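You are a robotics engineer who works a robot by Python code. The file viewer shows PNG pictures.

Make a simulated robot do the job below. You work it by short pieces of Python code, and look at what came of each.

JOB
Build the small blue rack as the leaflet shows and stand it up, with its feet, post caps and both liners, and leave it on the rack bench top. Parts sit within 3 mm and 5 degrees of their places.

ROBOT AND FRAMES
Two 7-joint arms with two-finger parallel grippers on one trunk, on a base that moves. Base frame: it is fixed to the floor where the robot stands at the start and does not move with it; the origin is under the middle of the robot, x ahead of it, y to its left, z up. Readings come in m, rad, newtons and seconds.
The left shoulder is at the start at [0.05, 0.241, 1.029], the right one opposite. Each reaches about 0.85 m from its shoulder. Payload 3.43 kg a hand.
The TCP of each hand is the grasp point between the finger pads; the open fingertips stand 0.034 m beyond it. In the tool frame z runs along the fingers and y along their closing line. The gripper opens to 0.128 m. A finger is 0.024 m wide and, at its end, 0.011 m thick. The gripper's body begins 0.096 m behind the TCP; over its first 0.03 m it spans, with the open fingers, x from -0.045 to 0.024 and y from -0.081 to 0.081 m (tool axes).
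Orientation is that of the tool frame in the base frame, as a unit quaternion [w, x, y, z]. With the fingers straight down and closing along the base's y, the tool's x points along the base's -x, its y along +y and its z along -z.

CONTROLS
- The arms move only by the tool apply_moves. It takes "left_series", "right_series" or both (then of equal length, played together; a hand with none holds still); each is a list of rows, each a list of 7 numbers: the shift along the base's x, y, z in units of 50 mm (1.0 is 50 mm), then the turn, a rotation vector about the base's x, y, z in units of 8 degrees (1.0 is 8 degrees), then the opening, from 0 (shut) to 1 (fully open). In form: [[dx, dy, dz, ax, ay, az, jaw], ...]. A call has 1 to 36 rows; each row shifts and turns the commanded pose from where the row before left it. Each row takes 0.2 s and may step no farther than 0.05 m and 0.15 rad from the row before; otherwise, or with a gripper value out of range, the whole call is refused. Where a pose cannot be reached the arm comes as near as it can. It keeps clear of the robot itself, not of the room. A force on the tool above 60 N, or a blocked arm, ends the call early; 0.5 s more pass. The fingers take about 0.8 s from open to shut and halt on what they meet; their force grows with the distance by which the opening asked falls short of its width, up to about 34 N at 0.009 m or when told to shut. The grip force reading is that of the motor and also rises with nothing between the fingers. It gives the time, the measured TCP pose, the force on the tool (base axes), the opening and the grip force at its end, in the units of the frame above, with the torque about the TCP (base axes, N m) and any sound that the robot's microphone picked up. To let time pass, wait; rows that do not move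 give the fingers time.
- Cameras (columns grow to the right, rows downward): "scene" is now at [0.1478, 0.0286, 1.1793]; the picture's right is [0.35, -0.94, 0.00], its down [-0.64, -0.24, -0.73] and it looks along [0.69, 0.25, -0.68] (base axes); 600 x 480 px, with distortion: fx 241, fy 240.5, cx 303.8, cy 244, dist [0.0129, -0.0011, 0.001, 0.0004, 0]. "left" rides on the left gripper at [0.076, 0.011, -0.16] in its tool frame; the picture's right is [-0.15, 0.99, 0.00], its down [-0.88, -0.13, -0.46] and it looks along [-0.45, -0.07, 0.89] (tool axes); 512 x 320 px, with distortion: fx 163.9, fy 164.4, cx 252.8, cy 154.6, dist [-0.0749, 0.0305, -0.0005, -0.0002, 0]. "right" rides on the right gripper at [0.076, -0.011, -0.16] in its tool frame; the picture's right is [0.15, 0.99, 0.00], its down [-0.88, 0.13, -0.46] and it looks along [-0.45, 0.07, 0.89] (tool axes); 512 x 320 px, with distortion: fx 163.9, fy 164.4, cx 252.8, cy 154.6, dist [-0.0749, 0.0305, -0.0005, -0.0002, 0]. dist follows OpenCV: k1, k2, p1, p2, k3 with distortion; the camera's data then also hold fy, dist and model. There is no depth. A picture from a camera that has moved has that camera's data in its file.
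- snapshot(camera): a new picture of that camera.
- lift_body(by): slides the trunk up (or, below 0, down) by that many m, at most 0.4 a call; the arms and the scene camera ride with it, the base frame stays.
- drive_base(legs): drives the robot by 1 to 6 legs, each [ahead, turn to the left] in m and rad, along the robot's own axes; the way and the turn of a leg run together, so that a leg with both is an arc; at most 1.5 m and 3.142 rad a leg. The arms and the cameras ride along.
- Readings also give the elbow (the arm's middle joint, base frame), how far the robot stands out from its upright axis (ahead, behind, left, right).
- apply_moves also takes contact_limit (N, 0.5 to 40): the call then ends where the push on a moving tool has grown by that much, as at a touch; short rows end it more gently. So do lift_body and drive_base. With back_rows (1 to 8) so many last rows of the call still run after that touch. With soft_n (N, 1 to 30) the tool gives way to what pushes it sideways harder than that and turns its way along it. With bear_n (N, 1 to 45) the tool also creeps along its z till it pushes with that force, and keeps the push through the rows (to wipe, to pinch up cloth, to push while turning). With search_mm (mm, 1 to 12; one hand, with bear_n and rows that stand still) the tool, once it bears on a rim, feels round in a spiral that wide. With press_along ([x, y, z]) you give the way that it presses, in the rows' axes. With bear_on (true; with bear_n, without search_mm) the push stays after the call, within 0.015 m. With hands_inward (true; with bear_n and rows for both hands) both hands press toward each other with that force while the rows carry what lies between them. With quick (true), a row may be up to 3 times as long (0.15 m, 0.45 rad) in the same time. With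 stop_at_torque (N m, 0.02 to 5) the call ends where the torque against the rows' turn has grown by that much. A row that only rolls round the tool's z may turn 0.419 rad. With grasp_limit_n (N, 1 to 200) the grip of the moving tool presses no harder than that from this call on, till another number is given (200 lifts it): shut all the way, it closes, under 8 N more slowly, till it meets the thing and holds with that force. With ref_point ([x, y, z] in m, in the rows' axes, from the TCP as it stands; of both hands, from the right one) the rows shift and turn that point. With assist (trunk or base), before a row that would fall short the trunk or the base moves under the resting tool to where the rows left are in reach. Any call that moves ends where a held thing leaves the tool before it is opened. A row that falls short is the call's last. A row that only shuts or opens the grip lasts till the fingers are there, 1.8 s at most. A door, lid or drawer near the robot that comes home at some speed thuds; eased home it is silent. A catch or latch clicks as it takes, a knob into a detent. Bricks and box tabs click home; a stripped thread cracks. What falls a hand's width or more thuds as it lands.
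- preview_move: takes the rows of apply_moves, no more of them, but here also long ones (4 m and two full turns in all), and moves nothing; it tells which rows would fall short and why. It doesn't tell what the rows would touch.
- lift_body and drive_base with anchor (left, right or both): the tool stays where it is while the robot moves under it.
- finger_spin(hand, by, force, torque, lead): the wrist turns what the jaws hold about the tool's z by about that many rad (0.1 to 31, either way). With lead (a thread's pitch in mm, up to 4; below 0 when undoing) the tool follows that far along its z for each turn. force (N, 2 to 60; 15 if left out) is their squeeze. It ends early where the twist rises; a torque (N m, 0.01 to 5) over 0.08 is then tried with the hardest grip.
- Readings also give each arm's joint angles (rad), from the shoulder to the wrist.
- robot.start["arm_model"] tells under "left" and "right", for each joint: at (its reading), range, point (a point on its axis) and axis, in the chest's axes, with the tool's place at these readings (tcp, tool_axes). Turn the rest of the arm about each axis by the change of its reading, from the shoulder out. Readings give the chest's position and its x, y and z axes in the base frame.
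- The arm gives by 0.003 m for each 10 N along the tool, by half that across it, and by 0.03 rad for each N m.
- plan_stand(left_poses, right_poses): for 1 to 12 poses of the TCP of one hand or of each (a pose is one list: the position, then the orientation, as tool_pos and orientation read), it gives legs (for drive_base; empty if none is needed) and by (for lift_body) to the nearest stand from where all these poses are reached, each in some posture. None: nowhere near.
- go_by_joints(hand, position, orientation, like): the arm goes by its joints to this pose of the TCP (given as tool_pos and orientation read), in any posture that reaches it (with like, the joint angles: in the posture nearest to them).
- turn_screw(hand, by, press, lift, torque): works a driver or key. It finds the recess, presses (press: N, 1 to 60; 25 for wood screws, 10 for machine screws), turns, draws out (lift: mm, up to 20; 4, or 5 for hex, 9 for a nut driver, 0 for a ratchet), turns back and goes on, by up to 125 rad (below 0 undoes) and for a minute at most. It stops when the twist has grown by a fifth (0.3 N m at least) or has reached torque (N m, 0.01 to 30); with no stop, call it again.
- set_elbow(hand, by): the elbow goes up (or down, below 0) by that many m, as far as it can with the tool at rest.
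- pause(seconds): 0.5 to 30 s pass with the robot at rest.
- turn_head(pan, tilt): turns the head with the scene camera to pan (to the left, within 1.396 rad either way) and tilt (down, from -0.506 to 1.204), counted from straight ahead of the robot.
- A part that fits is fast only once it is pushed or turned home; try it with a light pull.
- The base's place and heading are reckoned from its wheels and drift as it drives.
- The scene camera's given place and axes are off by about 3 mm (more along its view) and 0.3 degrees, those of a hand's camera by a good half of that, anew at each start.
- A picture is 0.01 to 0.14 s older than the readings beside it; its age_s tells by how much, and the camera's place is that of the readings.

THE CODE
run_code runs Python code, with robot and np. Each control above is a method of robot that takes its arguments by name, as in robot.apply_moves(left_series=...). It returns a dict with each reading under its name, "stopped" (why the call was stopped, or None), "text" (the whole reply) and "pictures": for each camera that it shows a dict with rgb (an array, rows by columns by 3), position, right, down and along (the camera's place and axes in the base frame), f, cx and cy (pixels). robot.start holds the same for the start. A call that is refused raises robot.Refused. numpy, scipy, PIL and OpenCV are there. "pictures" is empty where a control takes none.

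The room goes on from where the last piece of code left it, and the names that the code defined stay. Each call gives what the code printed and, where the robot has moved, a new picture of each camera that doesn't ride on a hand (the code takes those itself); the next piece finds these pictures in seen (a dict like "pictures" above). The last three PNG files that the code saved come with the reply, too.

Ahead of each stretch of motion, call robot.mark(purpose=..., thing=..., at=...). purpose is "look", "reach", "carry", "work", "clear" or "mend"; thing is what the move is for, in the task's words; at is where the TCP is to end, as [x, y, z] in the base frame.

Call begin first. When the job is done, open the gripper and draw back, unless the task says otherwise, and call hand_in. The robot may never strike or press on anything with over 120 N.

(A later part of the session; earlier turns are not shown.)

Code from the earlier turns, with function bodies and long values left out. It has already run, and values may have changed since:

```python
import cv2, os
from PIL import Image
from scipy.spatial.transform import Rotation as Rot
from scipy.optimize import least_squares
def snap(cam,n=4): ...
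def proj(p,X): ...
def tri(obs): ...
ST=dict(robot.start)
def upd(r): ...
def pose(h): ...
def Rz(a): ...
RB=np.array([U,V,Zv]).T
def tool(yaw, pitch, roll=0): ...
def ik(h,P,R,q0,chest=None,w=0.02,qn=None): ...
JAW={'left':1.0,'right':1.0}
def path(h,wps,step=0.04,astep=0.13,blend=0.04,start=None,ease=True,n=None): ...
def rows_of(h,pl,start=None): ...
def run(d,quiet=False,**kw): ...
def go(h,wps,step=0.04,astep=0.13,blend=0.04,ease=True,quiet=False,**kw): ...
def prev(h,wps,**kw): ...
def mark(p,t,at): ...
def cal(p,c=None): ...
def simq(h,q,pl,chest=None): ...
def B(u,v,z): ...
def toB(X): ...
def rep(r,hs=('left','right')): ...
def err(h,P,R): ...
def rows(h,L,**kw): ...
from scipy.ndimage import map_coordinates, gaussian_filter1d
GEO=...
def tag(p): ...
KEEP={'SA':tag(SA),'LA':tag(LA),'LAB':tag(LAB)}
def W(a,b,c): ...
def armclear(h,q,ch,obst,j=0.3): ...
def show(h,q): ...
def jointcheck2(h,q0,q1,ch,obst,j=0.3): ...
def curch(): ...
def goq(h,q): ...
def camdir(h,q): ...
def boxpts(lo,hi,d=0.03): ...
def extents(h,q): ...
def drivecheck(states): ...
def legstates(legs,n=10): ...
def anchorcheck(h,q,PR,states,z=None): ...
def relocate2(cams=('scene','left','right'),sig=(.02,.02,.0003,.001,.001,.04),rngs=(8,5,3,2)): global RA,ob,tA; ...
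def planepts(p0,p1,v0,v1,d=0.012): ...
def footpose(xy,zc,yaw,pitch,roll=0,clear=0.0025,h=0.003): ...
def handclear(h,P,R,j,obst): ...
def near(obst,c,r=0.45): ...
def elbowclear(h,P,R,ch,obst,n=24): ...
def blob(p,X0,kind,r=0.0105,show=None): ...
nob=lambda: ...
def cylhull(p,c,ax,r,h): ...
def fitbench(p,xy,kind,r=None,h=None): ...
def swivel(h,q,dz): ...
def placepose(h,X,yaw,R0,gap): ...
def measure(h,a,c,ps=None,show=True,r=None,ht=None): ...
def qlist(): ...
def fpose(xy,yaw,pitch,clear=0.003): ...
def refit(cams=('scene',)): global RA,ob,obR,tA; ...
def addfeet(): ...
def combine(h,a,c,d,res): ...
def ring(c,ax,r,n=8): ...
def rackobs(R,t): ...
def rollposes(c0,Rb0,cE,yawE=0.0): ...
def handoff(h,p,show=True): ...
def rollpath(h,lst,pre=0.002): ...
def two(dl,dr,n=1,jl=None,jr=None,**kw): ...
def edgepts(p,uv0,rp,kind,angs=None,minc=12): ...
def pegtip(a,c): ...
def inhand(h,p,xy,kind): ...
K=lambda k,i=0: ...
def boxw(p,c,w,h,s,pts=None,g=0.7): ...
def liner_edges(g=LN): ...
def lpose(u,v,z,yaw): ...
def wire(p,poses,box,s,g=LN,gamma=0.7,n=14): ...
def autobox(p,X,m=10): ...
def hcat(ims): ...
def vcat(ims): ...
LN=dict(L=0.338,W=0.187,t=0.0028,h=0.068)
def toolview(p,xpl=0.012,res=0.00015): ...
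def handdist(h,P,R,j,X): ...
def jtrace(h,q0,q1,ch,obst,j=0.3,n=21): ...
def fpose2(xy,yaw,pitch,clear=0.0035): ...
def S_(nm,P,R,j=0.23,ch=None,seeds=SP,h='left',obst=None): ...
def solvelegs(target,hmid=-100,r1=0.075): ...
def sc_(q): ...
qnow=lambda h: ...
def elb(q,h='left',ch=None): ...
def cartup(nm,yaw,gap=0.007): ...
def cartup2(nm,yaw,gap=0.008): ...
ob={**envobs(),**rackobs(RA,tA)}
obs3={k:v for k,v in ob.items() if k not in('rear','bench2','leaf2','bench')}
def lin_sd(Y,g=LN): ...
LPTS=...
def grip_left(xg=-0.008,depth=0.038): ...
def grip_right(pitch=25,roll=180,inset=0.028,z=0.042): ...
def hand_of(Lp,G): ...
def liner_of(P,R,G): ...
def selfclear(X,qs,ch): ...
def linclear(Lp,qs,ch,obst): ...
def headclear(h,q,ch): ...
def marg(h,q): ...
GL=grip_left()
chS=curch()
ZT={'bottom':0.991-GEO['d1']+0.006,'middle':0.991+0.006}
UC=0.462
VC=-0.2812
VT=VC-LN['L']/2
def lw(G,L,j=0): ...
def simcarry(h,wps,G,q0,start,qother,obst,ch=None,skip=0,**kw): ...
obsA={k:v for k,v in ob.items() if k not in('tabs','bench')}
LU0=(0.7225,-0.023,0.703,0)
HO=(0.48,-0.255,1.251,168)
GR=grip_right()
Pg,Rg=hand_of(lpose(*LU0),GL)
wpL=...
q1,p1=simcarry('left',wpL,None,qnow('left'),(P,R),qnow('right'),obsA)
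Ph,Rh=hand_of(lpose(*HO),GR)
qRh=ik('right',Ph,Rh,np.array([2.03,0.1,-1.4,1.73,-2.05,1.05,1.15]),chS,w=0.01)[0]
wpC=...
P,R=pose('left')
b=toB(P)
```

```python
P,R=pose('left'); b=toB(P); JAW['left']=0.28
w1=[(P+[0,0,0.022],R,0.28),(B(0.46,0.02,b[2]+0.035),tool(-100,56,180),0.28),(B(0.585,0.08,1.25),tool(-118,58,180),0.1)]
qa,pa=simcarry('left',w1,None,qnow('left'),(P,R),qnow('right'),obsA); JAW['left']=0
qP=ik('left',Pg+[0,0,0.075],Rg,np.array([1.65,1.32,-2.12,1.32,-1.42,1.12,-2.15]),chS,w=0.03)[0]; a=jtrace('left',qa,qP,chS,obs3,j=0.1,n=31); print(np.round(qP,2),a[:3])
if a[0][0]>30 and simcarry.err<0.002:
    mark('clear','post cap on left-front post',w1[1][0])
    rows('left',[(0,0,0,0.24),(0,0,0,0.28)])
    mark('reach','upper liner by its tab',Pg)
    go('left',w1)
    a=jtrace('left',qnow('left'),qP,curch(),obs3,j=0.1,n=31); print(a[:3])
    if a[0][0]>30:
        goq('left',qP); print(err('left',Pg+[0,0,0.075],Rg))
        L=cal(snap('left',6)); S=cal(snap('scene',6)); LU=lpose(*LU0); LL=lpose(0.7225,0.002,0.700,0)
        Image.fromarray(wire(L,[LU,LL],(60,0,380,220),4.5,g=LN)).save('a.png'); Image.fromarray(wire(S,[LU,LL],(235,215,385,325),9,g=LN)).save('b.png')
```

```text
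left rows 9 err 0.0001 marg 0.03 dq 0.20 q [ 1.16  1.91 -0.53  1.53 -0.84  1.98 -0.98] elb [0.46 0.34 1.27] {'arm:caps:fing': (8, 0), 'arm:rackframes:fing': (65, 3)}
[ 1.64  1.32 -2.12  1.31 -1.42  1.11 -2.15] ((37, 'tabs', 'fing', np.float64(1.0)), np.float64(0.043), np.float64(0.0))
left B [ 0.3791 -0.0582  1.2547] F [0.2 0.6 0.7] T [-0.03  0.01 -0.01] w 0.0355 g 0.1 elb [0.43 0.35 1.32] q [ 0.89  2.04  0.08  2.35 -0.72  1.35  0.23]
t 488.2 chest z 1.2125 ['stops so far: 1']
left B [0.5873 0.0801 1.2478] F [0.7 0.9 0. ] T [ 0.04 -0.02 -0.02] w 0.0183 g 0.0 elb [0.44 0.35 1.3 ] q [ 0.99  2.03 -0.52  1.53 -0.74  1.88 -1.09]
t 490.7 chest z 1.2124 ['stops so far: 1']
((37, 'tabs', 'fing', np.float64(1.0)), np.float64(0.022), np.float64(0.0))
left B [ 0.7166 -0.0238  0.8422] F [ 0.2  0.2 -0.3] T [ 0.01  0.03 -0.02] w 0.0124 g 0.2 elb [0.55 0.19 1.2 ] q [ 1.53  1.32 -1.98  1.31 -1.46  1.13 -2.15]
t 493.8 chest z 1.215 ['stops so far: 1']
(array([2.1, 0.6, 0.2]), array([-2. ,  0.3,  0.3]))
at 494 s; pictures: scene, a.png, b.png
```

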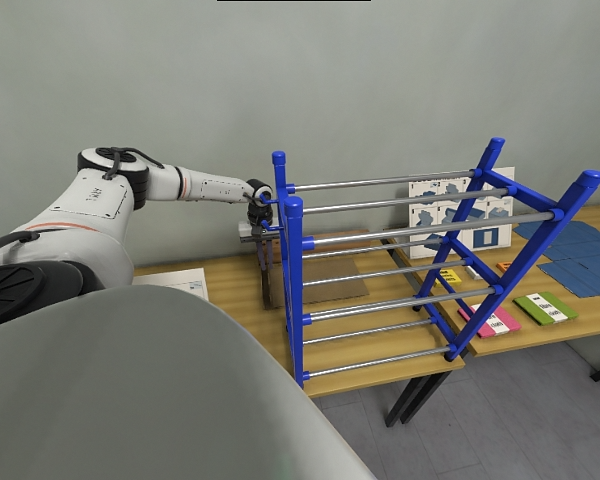

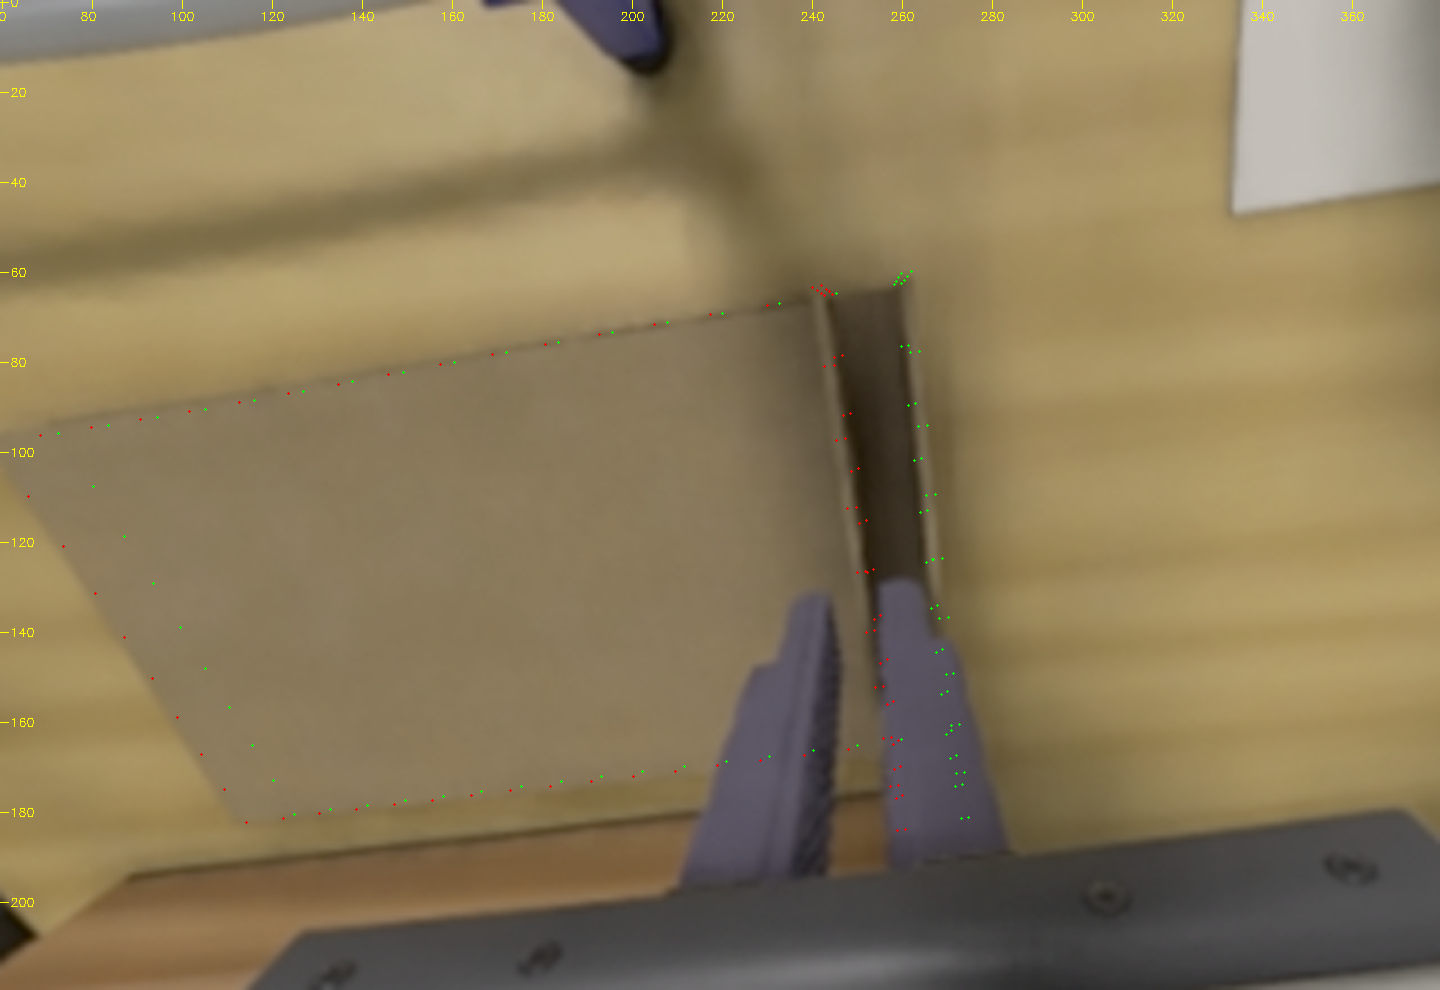

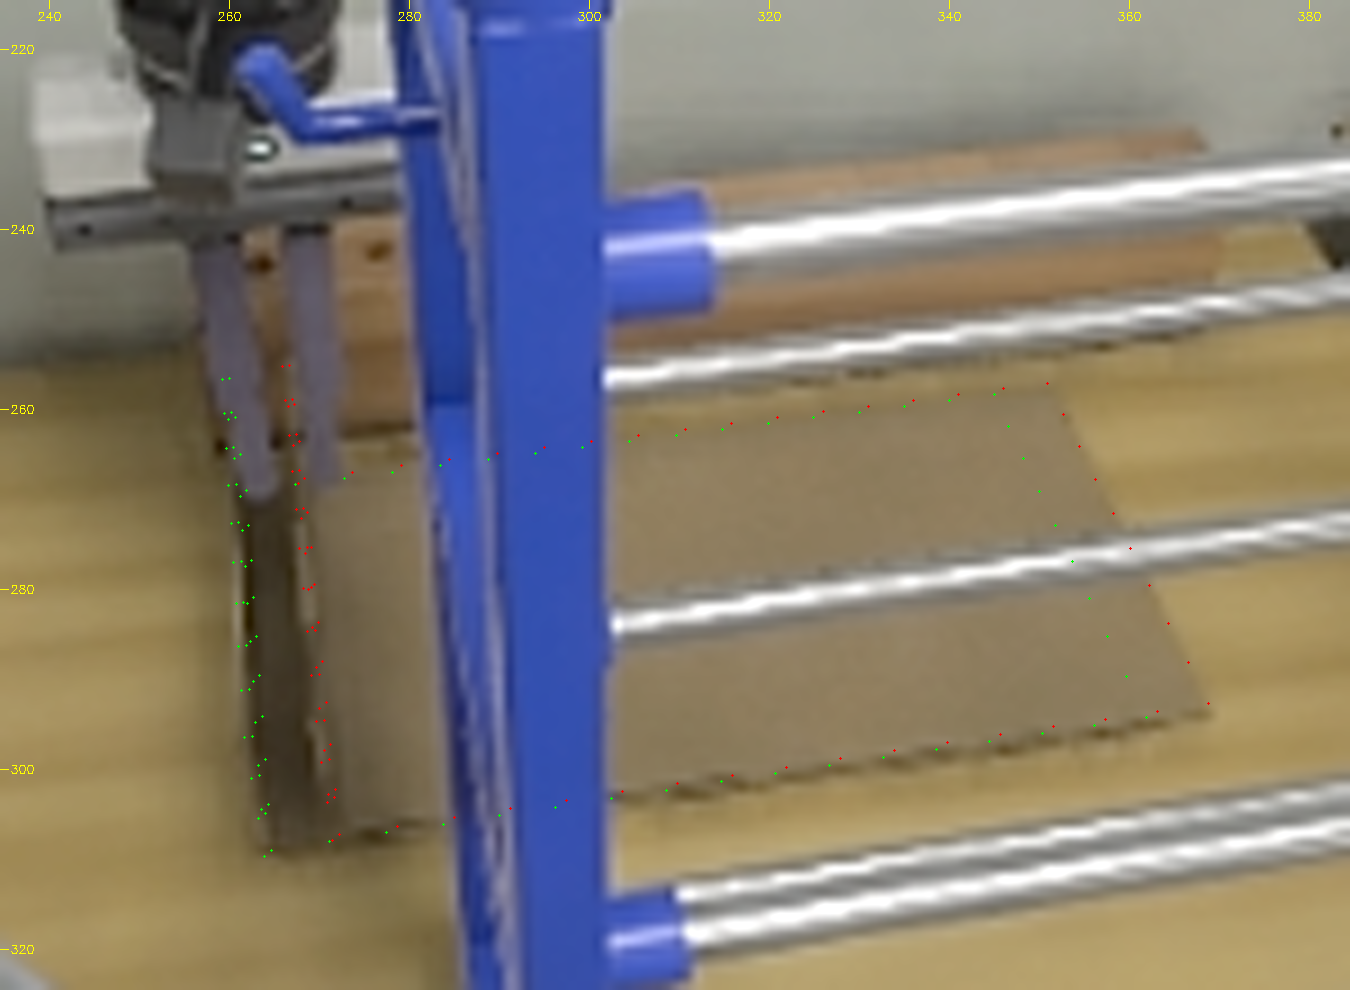

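```python
KEEP['tab1']=[tag(L),tag(S)]
mark('reach','upper liner by its tab',Pg)
go('left',[(Pg+RB@np.array([0.002,0.0003,0]),Rg,0.1)],step=0.015,contact_limit=6); print(err('left',Pg,Rg))
L=cal(snap('left',6)); Image.fromarray(wire(L,[LU,LL],(20,0,340,220),4.5,g=LN)).save('a.png')
Pg_,Rg_=pose('left'); JAW['left']=0
wpC=lw(GL,[(0.7225,-0.026,0.79,0),(0.70,-0.045,0.95,0),(0.69,-0.045,1.2,0),(0.675,-0.05,1.256,0),(0.52,-0.12,1.256,25),(0.49,-0.19,1.256,95),HO])
q2,p2=simcarry('left',wpC,GL,qnow('left'),(Pg_,Rg_),qnow('right'),obsA,skip=1,blend=0.025); prev('left',wpC,blend=0.025); JAW['left']=0.1
```

```text
left B [ 0.7164 -0.0244  0.7684] F [ 0.   1.4 -0.1] T [ 0.01  0.01 -0.02] w 0.0124 g 0.1 elb [0.55 0.16 1.18] q [ 1.33  1.2  -1.99  1.15 -1.36  0.95 -2.21]
t 497.3 chest z 1.2165 ['stops so far: 1']
(array([1.9, 0. , 1.4]), array([-1.7,  2.3,  2.6]))
left rows 40 err 0.0002 marg 0.00 dq 0.30 q [ 2.61  0.3  -2.56  0.97 -0.53  1.8   1.1 ] elb [0.4  0.02 1.47] {'arm:rackframes:cam': (33, 7), 'wall': (62, 25), 'stand': (25, 1), 'caps': (19, 39), 'rackrods': (48, 12), 'rackframes': (18, 38), 'arm:caps:cam': (32, 8), 'arm:caps:fing': (56, 17)}
36 every row is in reach
at 497 s; pictures: scene, a.png
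```

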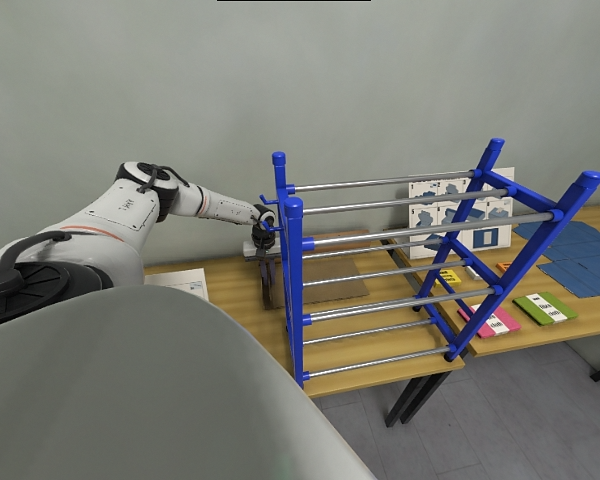

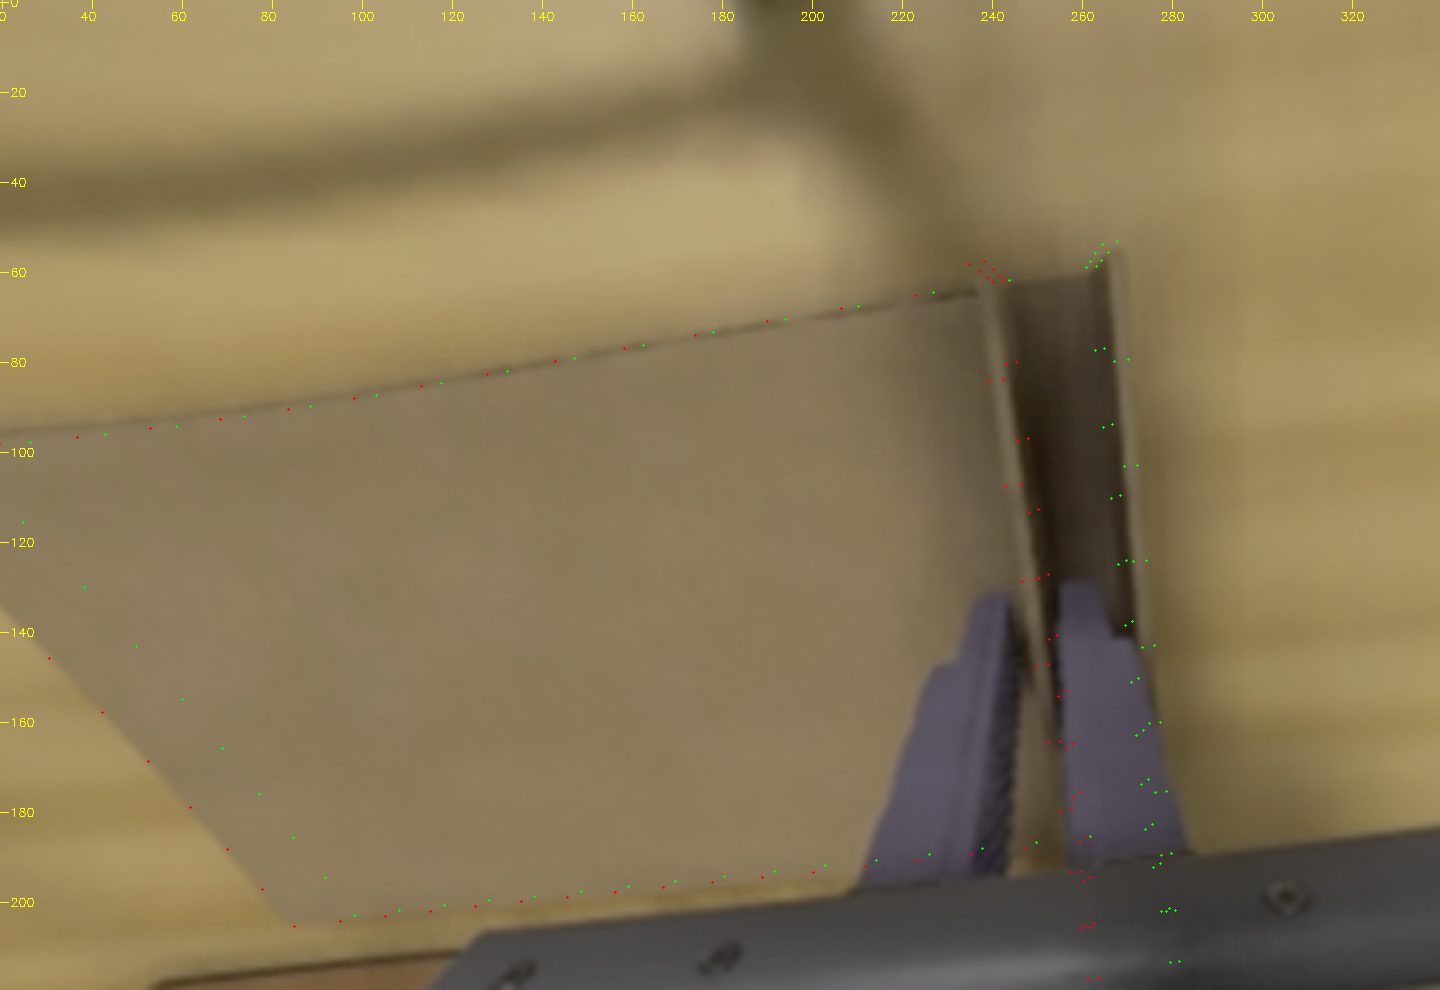

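```python
F0=robot.apply_moves(left_series=[[0,0,0,0,0,0,0.0]]); upd(F0); JAW['left']=0; rep(F0,('left',))
Pg_,Rg_=pose('left'); LU=lpose(0.7235,-0.0235,0.703,0.2)
GL1=(LU[0].T@(Pg_-LU[1]),LU[0].T@Rg_); print(np.round(GL1[0]*1000,1))
wpC=lw(GL1,[(0.7225,-0.026,0.79,0),(0.705,-0.04,0.95,0),(0.695,-0.04,1.18,0)])
q2,p2=simcarry('left',wpC,GL1,qnow('left'),(Pg_,Rg_),qnow('right'),obsA,skip=1,blend=0.025)
if 0.0005<ST['left_gripper_width']<0.006 or ST['left_finger_force']>25:
    mark('carry','upper liner over the rack',hand_of(lpose(*HO),GL1)[0])
    go('left',wpC,blend=0.025)
    L=cal(snap('left',6)); S=cal(snap('scene',6)); Lp=liner_of(*pose('left'),GL1)
    Image.fromarray(wire(L,[Lp],(0,0,320,220),4.5,g=LN)).save('a.png'); Image.fromarray(wire(S,[Lp],autobox(S,LPTS@Lp[0].T+Lp[1],14),7,g=LN)).save('b.png')
```

```text
left B [ 0.7152 -0.0259  0.7681] F [ 0.3 -0.2  0.9] T [ 0.03 -0.01 -0.02] w 0.0019 g 34.5 elb [0.56 0.16 1.18] q [ 1.33  1.2  -1.99  1.15 -1.36  0.94 -2.21]
t 498.1 chest z 1.2165 ['stops so far: 1']
[-8.3 -2.4 65.1]
left rows 14 err 0.0002 marg 0.00 dq 0.30 q [ 2.6   1.06 -2.25  1.12 -1.27  2.   -2.15] elb [0.52 0.17 1.35] {'arm:rackframes:cam': (40, 7), 'stand': (26, 1), 'caps': (54, 12), 'rackrods': (52, 12), 'rackframes': (47, 13), 'arm:caps:cam': (38, 8)}
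left B [ 0.6888 -0.0413  1.2432] F [ 0.3  0.6 -0.5] T [ 0.08  0.01 -0.02] w 0.0019 g 34.4 elb [0.52 0.17 1.35] q [ 2.6   1.06 -2.24  1.1  -1.28  2.01 -2.17]
t 501.4 chest z 1.2136 ['stops so far: 1']
at 501 s; pictures: scene, a.png, b.png
```

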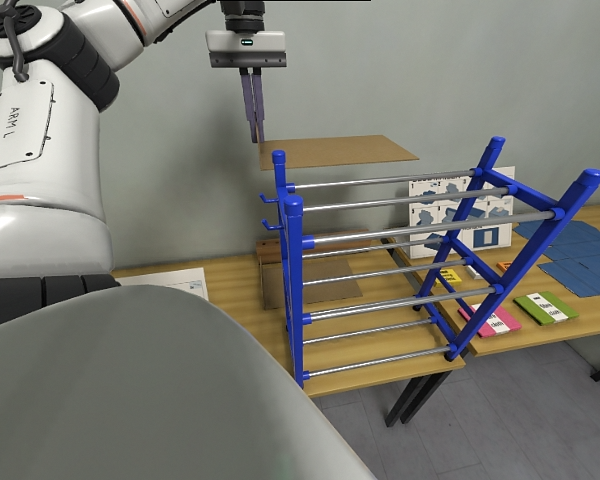

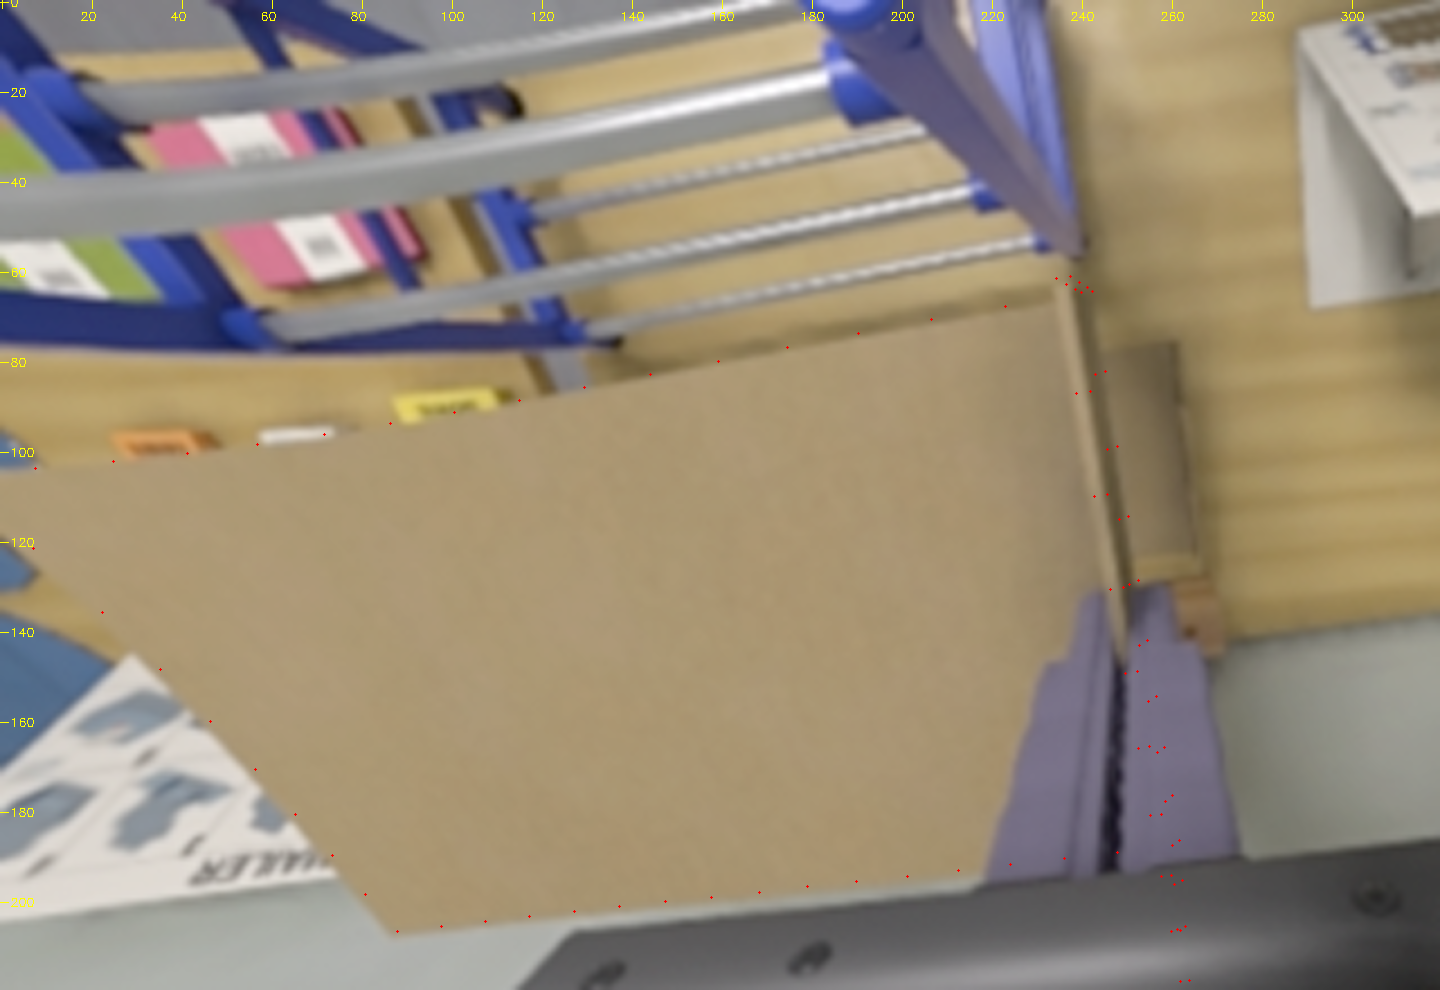

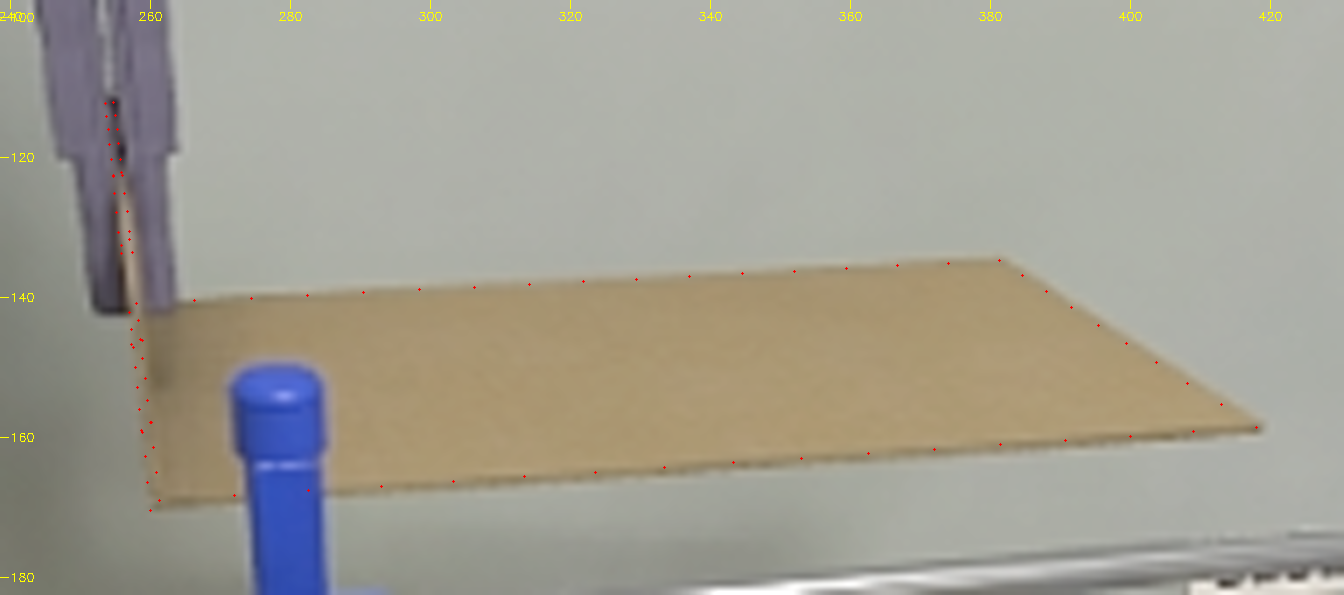

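```python
KEEP['held1']=[tag(L),tag(S)]
def lsamples(g,p,Lp,tab=True):
    """silhouette sample points (liner frame), their directions, outward directions"""
    L_,w,t,h=g['L'],g['W']/2,g['t'],g['h']; c=Lp[0].T@(np.array(p['position'])-Lp[1]); X=[];D=[];O=[];I=[]
    for i,(a,b,o,n) in enumerate((((-w,-0.02),(-w,-L_+.008),(-1,0),30),((w,-0.02),(w,-L_+.008),(1,0),30),((-w+.008,-L_),(w-.008,-L_),(0,-1),18))):
        for s in np.linspace(0,1,n):
            x=np.array(a)+s*(np.array(b)-np.array(a)); facing=(c[:2]-x)@o>0; z=0 if facing==(c[2]>0) else t
            X.append((*x,z)); D.append((b[0]-a[0],b[1]-a[1],0)); O.append((*o,0)); I.append(i)
    if tab:
        y=-t if c[1]>0 else 0
        for s in np.linspace(-w+.006,w-.006,18): X.append((s,y if c[2]>h else -t-y,h)); D.append((1,0,0)); O.append((0,0,1)); I.append(3)
        for sg in(-1,1):
            for z in np.linspace(0.012,h-.006,7): X.append((sg*w,y if sg*c[0]<w else -t-y,z)); D.append((0,0,1)); O.append((sg,0,0)); I.append(4 if sg<0 else 5)
    D=np.array(D,float); return np.array(X),D/np.linalg.norm(D,axis=1,keepdims=True),np.array(O,float),np.array(I)
def lmatch(p,Lp,g,rng,use=None,mask=None,thr=5):
    X,D,O,I=lsamples(g,p,Lp); Xw=X@Lp[0].T+Lp[1]; uv=proj(p,Xw); d=proj(p,Xw+0.002*D@Lp[0].T)-uv; d/=np.linalg.norm(d,axis=1,keepdims=True)+1e-9; n=np.c_[-d[:,1],d[:,0]]
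    n*=np.sign(((proj(p,Xw+0.002*O@Lp[0].T)-uv)*n).sum(1))[:,None]; im=p['rgb'].astype(float); H,W_=im.shape[:2]; ts=np.arange(-rng-2,rng+2.01,0.25); out=[]
    for i in range(len(X)):
        if not(4<uv[i,0]<W_-4 and 4<uv[i,1]<H-4) or (use is not None and I[i] not in use) or (mask is not None and not mask(X[i],uv[i],Xw[i])): continue
        pr=np.mean([[map_coordinates(im[...,k],[uv[i,1]+ts*n[i,1]+a*d[i,1],uv[i,0]+ts*n[i,0]+a*d[i,0]],order=1,mode='nearest') for k in range(3)] for a in(-1.5,0,1.5)],0)
        ins=pr[:,:4].mean(1)
        if not(ins[0]>ins[1]>ins[2] and 0.55<ins[2]/ins[0]<0.80): continue
        gr=np.linalg.norm(gaussian_filter1d(pr,2.0,axis=1,order=1),axis=0)*4; k=np.argmax(gr[8:-8])+8
        if gr[k]<thr or gr[k]<gr[k-1] or gr[k]<gr[k+1]: continue
        dk=0.5*(gr[k-1]-gr[k+1])/(gr[k-1]-2*gr[k]+gr[k+1]-1e-9); out.append((i,uv[i]+n[i]*(ts[k]+0.25*dk),n[i]))
    return np.array([o[0] for o in out],int),np.array([o[1] for o in out]).reshape(-1,2),np.array([o[2] for o in out]).reshape(-1,2),I
def lfit(ps,Lp,g=None,sig=(.003,.003,.003,.02,.02,.02),rngs=(3,2,1.5),use=None,masks=None,dims=False,show=True):
    g=dict(g or LN); x=np.zeros(8); sg=np.r_[sig,(.005,.005) if dims else (1e-6,1e-6)]; c=Lp[1]+Lp[0]@np.array([0,-g['L']/2,0])
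    def ap(x): dR=cv2.Rodrigues(RB@x[3:6])[0]; return (dR@Lp[0],dR@(Lp[1]-c)+c+RB@x[:3]),{**g,'L':g['L']+x[6],'W':g['W']+x[7]}
    for rg in rngs:
        M=[lmatch(p,*ap(x),rg,None if use is None else use[k],None if masks is None else masks[k]) for k,p in enumerate(ps)]; L0=ap(x)[0]
        def f(x):
            (R,t),gg=ap(x); return np.concatenate([((proj(p,lsamples(gg,p,L0)[0][m[0]]@R.T+t)-m[1])*m[2]).sum(1)/0.4 for p,m in zip(ps,M) if len(m[0])]+[x/sg])
        s=least_squares(f,x,x_scale=sg,loss='soft_l1'); x=s.x
    lfit.M=M; sd=np.sqrt(np.diag(np.linalg.inv(s.jac.T@s.jac)))
    if show: print('lfit n',[np.bincount(m[3][m[0]],minlength=6).tolist() for m in M],'med %.2f'%(0.4*np.median(abs(s.fun))),np.round(x*1000,1),'sd',np.round(sd*1000,1))
    return ap(x)
Lp=liner_of(*pose('left'),GL1); nob_=lambda X,uv,Xw:uv[1]<190 or uv[0]<110
Lf,g=lfit([L,S],Lp,use=[(0,1,2),(0,1,2)],masks=[nob_,None],dims=True,sig=(.003,.001,.002,.01,.01,.01)); print(g)
Lf_,g_=lfit([S],Lp,use=[(0,1,2)],dims=True,sig=(.003,.001,.002,.005,.005,.01)); Lf_,g_=lfit([L],Lp,use=[(0,1,2)],masks=[nob_],dims=True,sig=(.003,.001,.001,.005,.005,.01))
print(np.round(toB(tri([(S,np.array([381.5,134.2])),(L,np.array([86.5,207.3]))])[0]),4),np.round(toB(Lp[1]+Lp[0]@np.array([.0935,-.338,.003])),4))
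```

```text
lfit n [[24, 4, 15, 0, 0, 0], [27, 30, 18, 0, 0, 0]] med 0.10 [ 1.9 -0.1  0.1 -2.5  0.5 -4.7  3.2  2.9] sd [0.3 1.  0.2 1.5 1.7 1.3 1.1 0.7]
{'L': np.float64(0.34118518065070563), 'W': np.float64(0.18992852925396417), 't': 0.0028, 'h': 0.068}
lfit n [[28, 30, 18, 0, 0, 0]] med 0.08 [-0.2 -0.1  0.7 -0.7 -0.2  1.2  2.2  1.9] sd [2.6 1.  0.9 2.5 3.7 6.5 2.  2.3]
lfit n [[24, 4, 15, 0, 0, 0]] med 0.11 [ 1.8 -0.1  0.3 -1.5  0.3 -4.9  3.1  2.8] sd [0.6 1.  1.  5.1 2.9 1.3 2.3 1.2]
[ 0.79   -0.3777  1.1812] [ 0.7898 -0.3769  1.1798]
at 501 s; pictures: none, as the robot has not moved
```

```python
LN=dict(L=0.340,W=0.189,t=0.0028,h=0.068); VT=VC-LN['L']/2
lin_sd.__defaults__=(LN,); liner_edges.__defaults__=(LN,); wire.__defaults__=(LN,0.7,14)
Lf,_=lfit([L,S],Lp,use=[(0,1,2),(0,1,2)],masks=[nob_,None],sig=(.003,.001,.002,.01,.01,.01))
P,R=pose('left'); GL1=(Lf[0].T@(P-Lf[1]),Lf[0].T@R); print(np.round(GL1[0]*1000,1))
GR=grip_right(); GRpre=grip_right(inset=-0.062); HO=(0.48,-0.255,1.252,168)
wpC=lw(GL1,[(0.68,-0.05,1.256,0),(0.52,-0.12,1.256,25),(0.49,-0.19,1.256,95),HO])
q2,p2=simcarry('left',wpC,GL1,qnow('left'),(P,R),qnow('right'),obsA,blend=0.02); QL=simcarry.Q; print(np.round(QL[:8],2)); prev('left',wpC,blend=0.02)
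Pr,Rr0=pose('right'); Ppre,Rpre=hand_of(lpose(*HO),GRpre); print(toB(Pr),toB(Ppre))
for mid in(90,-90):
    wpR=[(B(0.13,-0.33,1.33),tool(12,45,mid),0.2),(Ppre,Rpre,0.2)]
    q3,p3=simcarry('right',wpR,None,qnow('right'),(Pr,Rr0),q2,obsA,astep=0.14); print(np.round(simcarry.Q[::4],2))
```

```text
lfit n [[24, 4, 15, 0, 0, 0], [28, 30, 18, 0, 0, 0]] med 0.11 [ 1.4 -0.9  0.2 -3.  -1.1 -4.1  0.   0. ] sd [0.1 0.5 0.1 1.4 1.2 1.2 0.  0. ]
[-10.3  -1.7  65.4]
left rows 28 err 0.0134 marg 0.00 dq 0.22 q [ 2.61  0.3  -2.56  0.94 -0.53  1.82  1.09] elb [0.4  0.02 1.46] {'wall': (59, 13), 'caps': (20, 27), 'rackrods': (55, 0), 'rackframes': (19, 26), 'arm:caps:fing': (57, 5)}
[[ 2.64  1.   -2.31  1.06 -1.23  2.01 -2.18]
 [ 2.7   0.9  -2.45  0.98 -1.11  2.01 -2.23]
 [ 2.73  0.85 -2.45  0.98 -1.08  2.01 -2.17]
 [ 2.79  0.79 -2.54  1.04 -0.95  2.01 -2.01]
 [ 2.83  0.77 -2.53  1.16 -0.89  1.98 -1.79]
 [ 2.86  0.74 -2.52  1.26 -0.82  1.94 -1.58]
 [ 2.88  0.69 -2.51  1.34 -0.75  1.9  -1.39]
 [ 2.88  0.65 -2.52  1.35 -0.71  1.87 -1.25]]
28 every row is in reach
[-0.0236 -0.2973  1.2968] [ 0.3272 -0.2211  1.294 ]
right rows 30 err 0.1900 marg 0.01 dq 0.79 q [ 2.95  0.33 -2.34  2.2   2.77  0.11  2.94] elb [-0.2  -0.23  1.5 ] {'HEAD': (26, 13)}
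[[ 2.35  1.05 -1.4   1.91 -0.61  1.85  2.76]
 [ 2.79  0.97 -2.04  1.85 -0.43  1.58  2.96]
 [ 2.95  0.74 -2.48  1.72 -0.11  1.38  2.95]
 [ 2.95  0.79 -2.48  2.24  0.3   0.51  2.95]
 [ 2.95  0.66 -2.48  2.38  1.14  0.02  2.95]
 [ 2.47  0.83 -1.75  2.08  2.21 -0.73  2.38]
 [ 2.95  0.44 -2.25  2.16  2.44 -0.15  2.94]
 [ 2.95  0.32 -2.33  2.18  2.77  0.08  2.94]]
right rows 21 err 0.0002 marg 0.16 dq 0.13 q [ 2.17  0.31 -1.43  2.09 -1.98  1.05  1.32] elb [-0.11 -0.38  1.39] {'HEAD': (-15, 20)}
[[ 2.34  1.04 -1.37  1.92 -0.64  1.84  2.66]
 [ 2.25  0.98 -1.28  1.91 -0.79  1.66  2.22]
 [ 2.11  0.92 -1.2   1.89 -0.92  1.44  1.72]
 [ 2.1   0.75 -1.2   1.99 -1.19  1.26  1.48]
 [ 2.15  0.52 -1.3   2.09 -1.6   1.12  1.39]
 [ 2.17  0.31 -1.43  2.09 -1.98  1.05  1.32]]
at 501 s; pictures: scene
```

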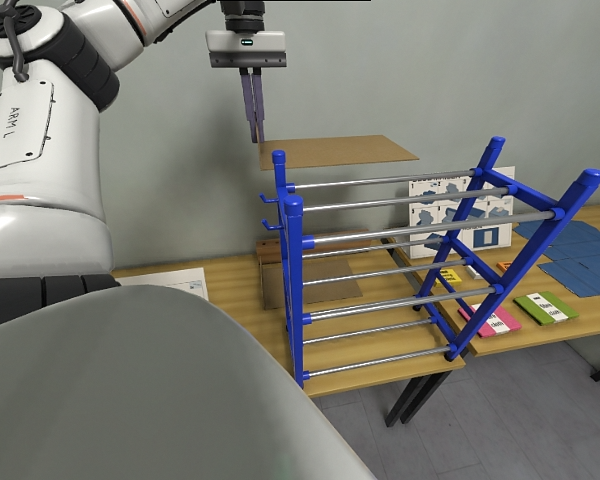

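```python
ch1=(curch()[0]+[0,0,0.014],curch()[1]); P1=P+[0,0,0.014]; Pr1=Pr+[0,0,0.014]
for HO in((0.495,-0.27,1.252,176),(0.50,-0.26,1.252,178),(0.49,-0.28,1.252,174)):
    wpC=lw(GL1,[(0.675,-0.055,1.254,0),(0.52,-0.12,1.256,25),(0.495,-0.19,1.256,95),HO])
    q2,p2=simcarry('left',wpC,GL1,qnow('left'),(P1,R),qnow('right'),obsA,ch=ch1,blend=0.02); print(np.round(simcarry.Q[:6,5],2))
    Ppre,Rpre=hand_of(lpose(*HO),GRpre)
    wpR=[(B(0.13,-0.35,1.33),tool(15,45,-90),0.2),(Ppre,Rpre,0.2)]
    q3,p3=simcarry('right',wpR,None,qnow('right'),(Pr1,Rr0),q2,obsA,ch=ch1,astep=0.14)
```

```text
left rows 28 err 0.0002 marg 0.00 dq 0.24 q [ 2.54  0.28 -2.56  0.88 -0.55  1.81  1.2 ] elb [0.41 0.   1.47] {'wall': (56, 12), 'caps': (20, 27), 'rackrods': (60, 0), 'rackframes': (19, 26), 'arm:caps:fing': (57, 4)}
[2.01 2.01 2.01 1.98 1.95 1.91]
right rows 22 err 0.0002 marg 0.16 dq 0.14 q [ 1.99  0.41 -1.4   2.03 -1.95  0.9   1.  ] elb [-0.12 -0.41  1.35] {'HEAD': (51, 21)}
left rows 29 err 0.0002 marg 0.00 dq 0.23 q [ 2.56  0.32 -2.56  0.92 -0.57  1.8   1.23] elb [0.41 0.01 1.47] {'lup': (66, 28), 'wall': (56, 12), 'caps': (20, 28), 'rackrods': (60, 0), 'rackframes': (19, 26), 'arm:caps:fing': (57, 4)}
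[2.01 2.01 2.01 1.98 1.95 1.92]
right rows 22 err 0.0002 marg 0.16 dq 0.14 q [ 1.97  0.4  -1.39  2.02 -1.93  0.87  0.95] elb [-0.12 -0.41  1.35] {'HEAD': (55, 20)}
left rows 28 err 0.0002 marg 0.00 dq 0.24 q [ 2.52  0.25 -2.56  0.84 -0.53  1.82  1.16] elb [ 0.4  -0.01  1.46] {'wall': (56, 12), 'caps': (20, 27), 'rackrods': (60, 0), 'rackframes': (19, 26), 'arm:caps:fing': (57, 4)}
[2.01 2.01 2.01 1.98 1.95 1.91]
right rows 22 err 0.0002 marg 0.16 dq 0.14 q [ 2.    0.42 -1.4   2.05 -1.97  0.92  1.04] elb [-0.12 -0.41  1.35] {'HEAD': (47, 21)}
at 501 s; pictures: none, as the robot has not moved
```

```python
HO=(0.495,-0.27,1.252,176)
mark('carry','upper liner over the rack',hand_of(lpose(*HO),GL1)[0])
r=upd(robot.lift_body(by=0.014)); rep(r,())
def swing(GLx,wpR):
    wpC=lw(GLx,[(0.675,-0.055,1.255,0),(0.52,-0.12,1.257,25),(0.495,-0.19,1.256,95),HO])
    q2,p2=simcarry('left',wpC,GLx,qnow('left'),pose('left'),qnow('right'),obsA,blend=0.02); ok=simcarry.err<0.003 and min(v[0] for v in simcarry.best.values())>=17
    q3,p3=simcarry('right',wpR,None,qnow('right'),pose('right'),q2,obsA); ok&=simcarry.err<0.003 and min(v[0] for v in simcarry.best.values())>=25
    pl=path('left',wpC,blend=0.02); n=len(pl); pr_=path('right',wpR); pr_=path('right',wpR,n=max(n,len(pr_)))
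    pl+=[pl[-1]]*(len(pr_)-n)
    t=robot.preview_move(left_series=rows_of('left',pl),right_series=rows_of('right',pr_))['text']; print(t[:300])
    if ok and 'every row' in t: run({'left':pl,'right':pr_}); return True
    return False
Ppre,Rpre=hand_of(lpose(*HO),GRpre)
if swing(GL1,[(B(0.13,-0.35,1.33),tool(15,45,-90),0.2),(Ppre,Rpre,0.2)]):
    S=cal(snap('scene',5)); Rr_=cal(snap('right',5)); Lp=liner_of(*pose('left'),GL1); print(np.round(toB(Lp[1]),4),err('right',Ppre,Rpre))
    Image.fromarray(wire(Rr_,[Lp],(60,0,400,220),4.2)).save('a.png'); Image.fromarray(wire(S,[Lp],autobox(S,LPTS@Lp[0].T+Lp[1],30),4)).save('b.png')
```

```text
t 502.2 chest z 1.225 ['stops so far: 1']
left rows 28 err 0.0002 marg 0.00 dq 0.24 q [ 2.54  0.29 -2.56  0.88 -0.55  1.82  1.2 ] elb [0.41 0.   1.46] {'wall': (56, 12), 'caps': (20, 27), 'rackrods': (62, 0), 'rackframes': (19, 26), 'arm:caps:fing': (58, 4)}
right rows 23 err 0.0002 marg 0.16 dq 0.13 q [ 1.99  0.41 -1.39  2.03 -1.94  0.9   1.  ] elb [-0.12 -0.41  1.35] {'HEAD': (49, 22)}
every row is in reach
left B [ 0.5043 -0.2688  1.3189] F [-0.9  0.3  0. ] T [-0.07  0.    0.02] w 0.0019 g 34.4 elb [0.43 0.   1.45] q [ 2.46  0.36 -2.3   0.87 -0.75  1.88  1.29]
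right B [ 0.3384 -0.2564  1.2937] F [-0.  -0.4 -0.3] T [ 0.03  0.01 -0.01] w 0.0256 g 0.1 elb [-0.12 -0.41  1.35] q [ 1.98  0.41 -1.39  2.03 -1.94  0.91  0.99]
t 508.3 chest z 1.2273 ['stops so far: 1']
[ 0.4937 -0.2696  1.2535] (array([-0.6,  1.3, -0.3]), array([-1.2,  5.2,  0.9]))
at 508 s; pictures: scene, a.png, b.png
```

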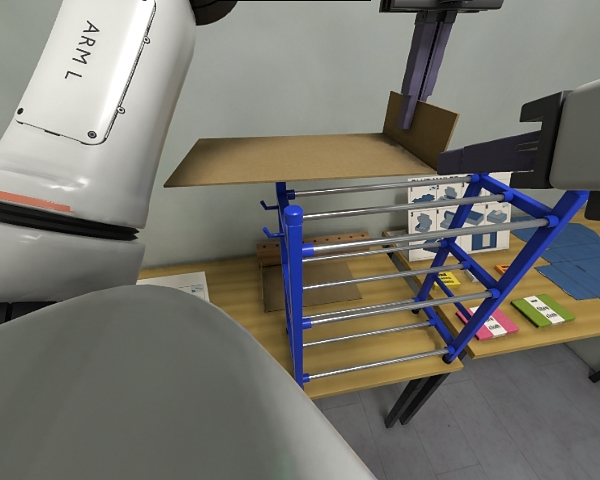

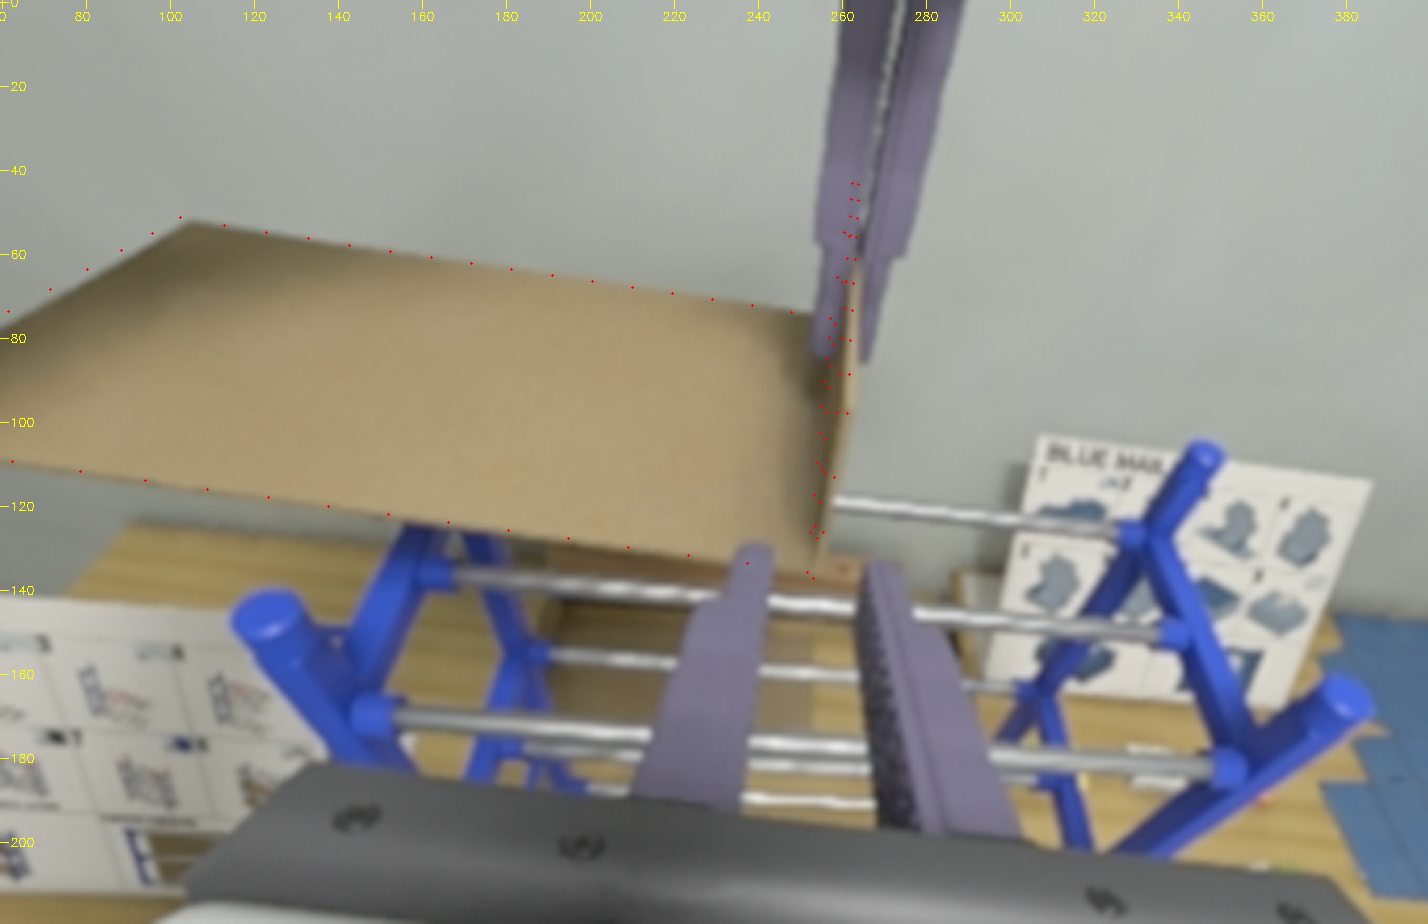

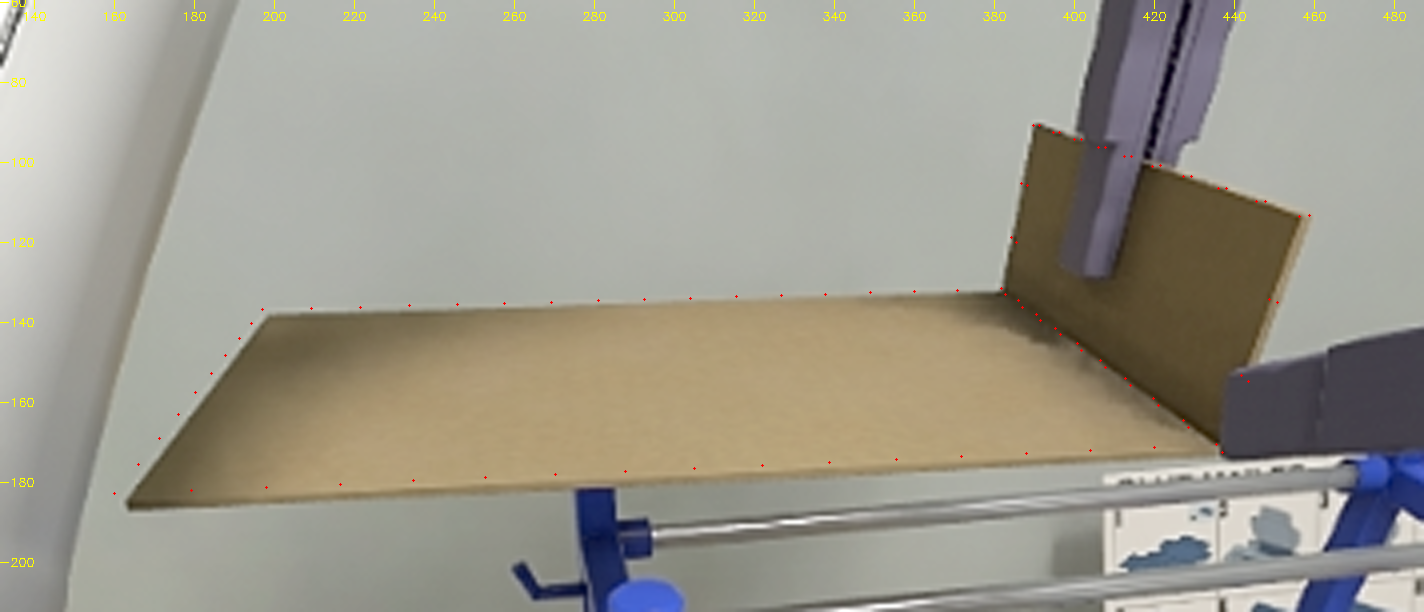

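```python
Ll=cal(snap('left',5)); KEEP['ho1']=[tag(S),tag(Rr_),tag(Ll)]
mS=lambda X,uv,Xw:not(uv[0]>430 and uv[1]>147) and not(398<uv[0]<430 and uv[1]<112)
Lf,g=lfit([S],Lp,masks=[mS],dims=True,rngs=(5,3,2),sig=(.003,.003,.003,.01,.01,.01))
Lf,g=lfit([S,Rr_],Lp,use=[None,(0,1,2)],masks=[mS,None],dims=True,rngs=(5,3,2),sig=(.003,.003,.003,.01,.01,.01)); print(g)
Lf2,_=lfit([Rr_],Lp,use=[(0,1,2)],g=g,rngs=(5,3,2),sig=(.003,.003,.003,.01,.01,.01))
print(np.round(toB(Lf[1]),4),np.round(Rot.from_matrix(RB.T@Lf[0]@Rz(180)).as_rotvec(),4))
Image.fromarray(wire(Rr_,[Lf],(200,30,320,160),8,g=g)).save('a.png'); Image.fromarray(wire(S,[Lf],autobox(S,LPTS@Lp[0].T+Lp[1],10),5,g=g)).save('b.png')
```

```text
lfit n [[29, 27, 2, 0, 0, 0]] med 0.24 [ -0.3   0.5  -1.1 -11.1   3.  -33.9   1.5  -1.2] sd [ 2.8  2.7  1.   4.7  7.3 14.9  3.2  3.9]
lfit n [[29, 28, 2, 0, 0, 0], [30, 28, 7, 0, 0, 0]] med 0.28 [ 6.8  0.1 -3.5 -3.8  0.9 -6.9  0.8  2.6] sd [0.7 2.6 0.3 2.1 2.8 4.  2.7 1.1]
{'L': np.float64(0.3407525402313546), 'W': np.float64(0.1915681970321645), 't': 0.0028, 'h': 0.068}
lfit n [[30, 29, 7, 0, 0, 0]] med 0.18 [ 7.5  2.  -3.9 -6.9 -2.2 -6.9  0.  -0. ] sd [1.6 2.5 1.1 3.5 3.5 5.  0.  0. ]
[ 0.4994 -0.2695  1.2507] [-0.0004  0.0038 -0.074 ]
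at 508 s; pictures: a.png, b.png
```

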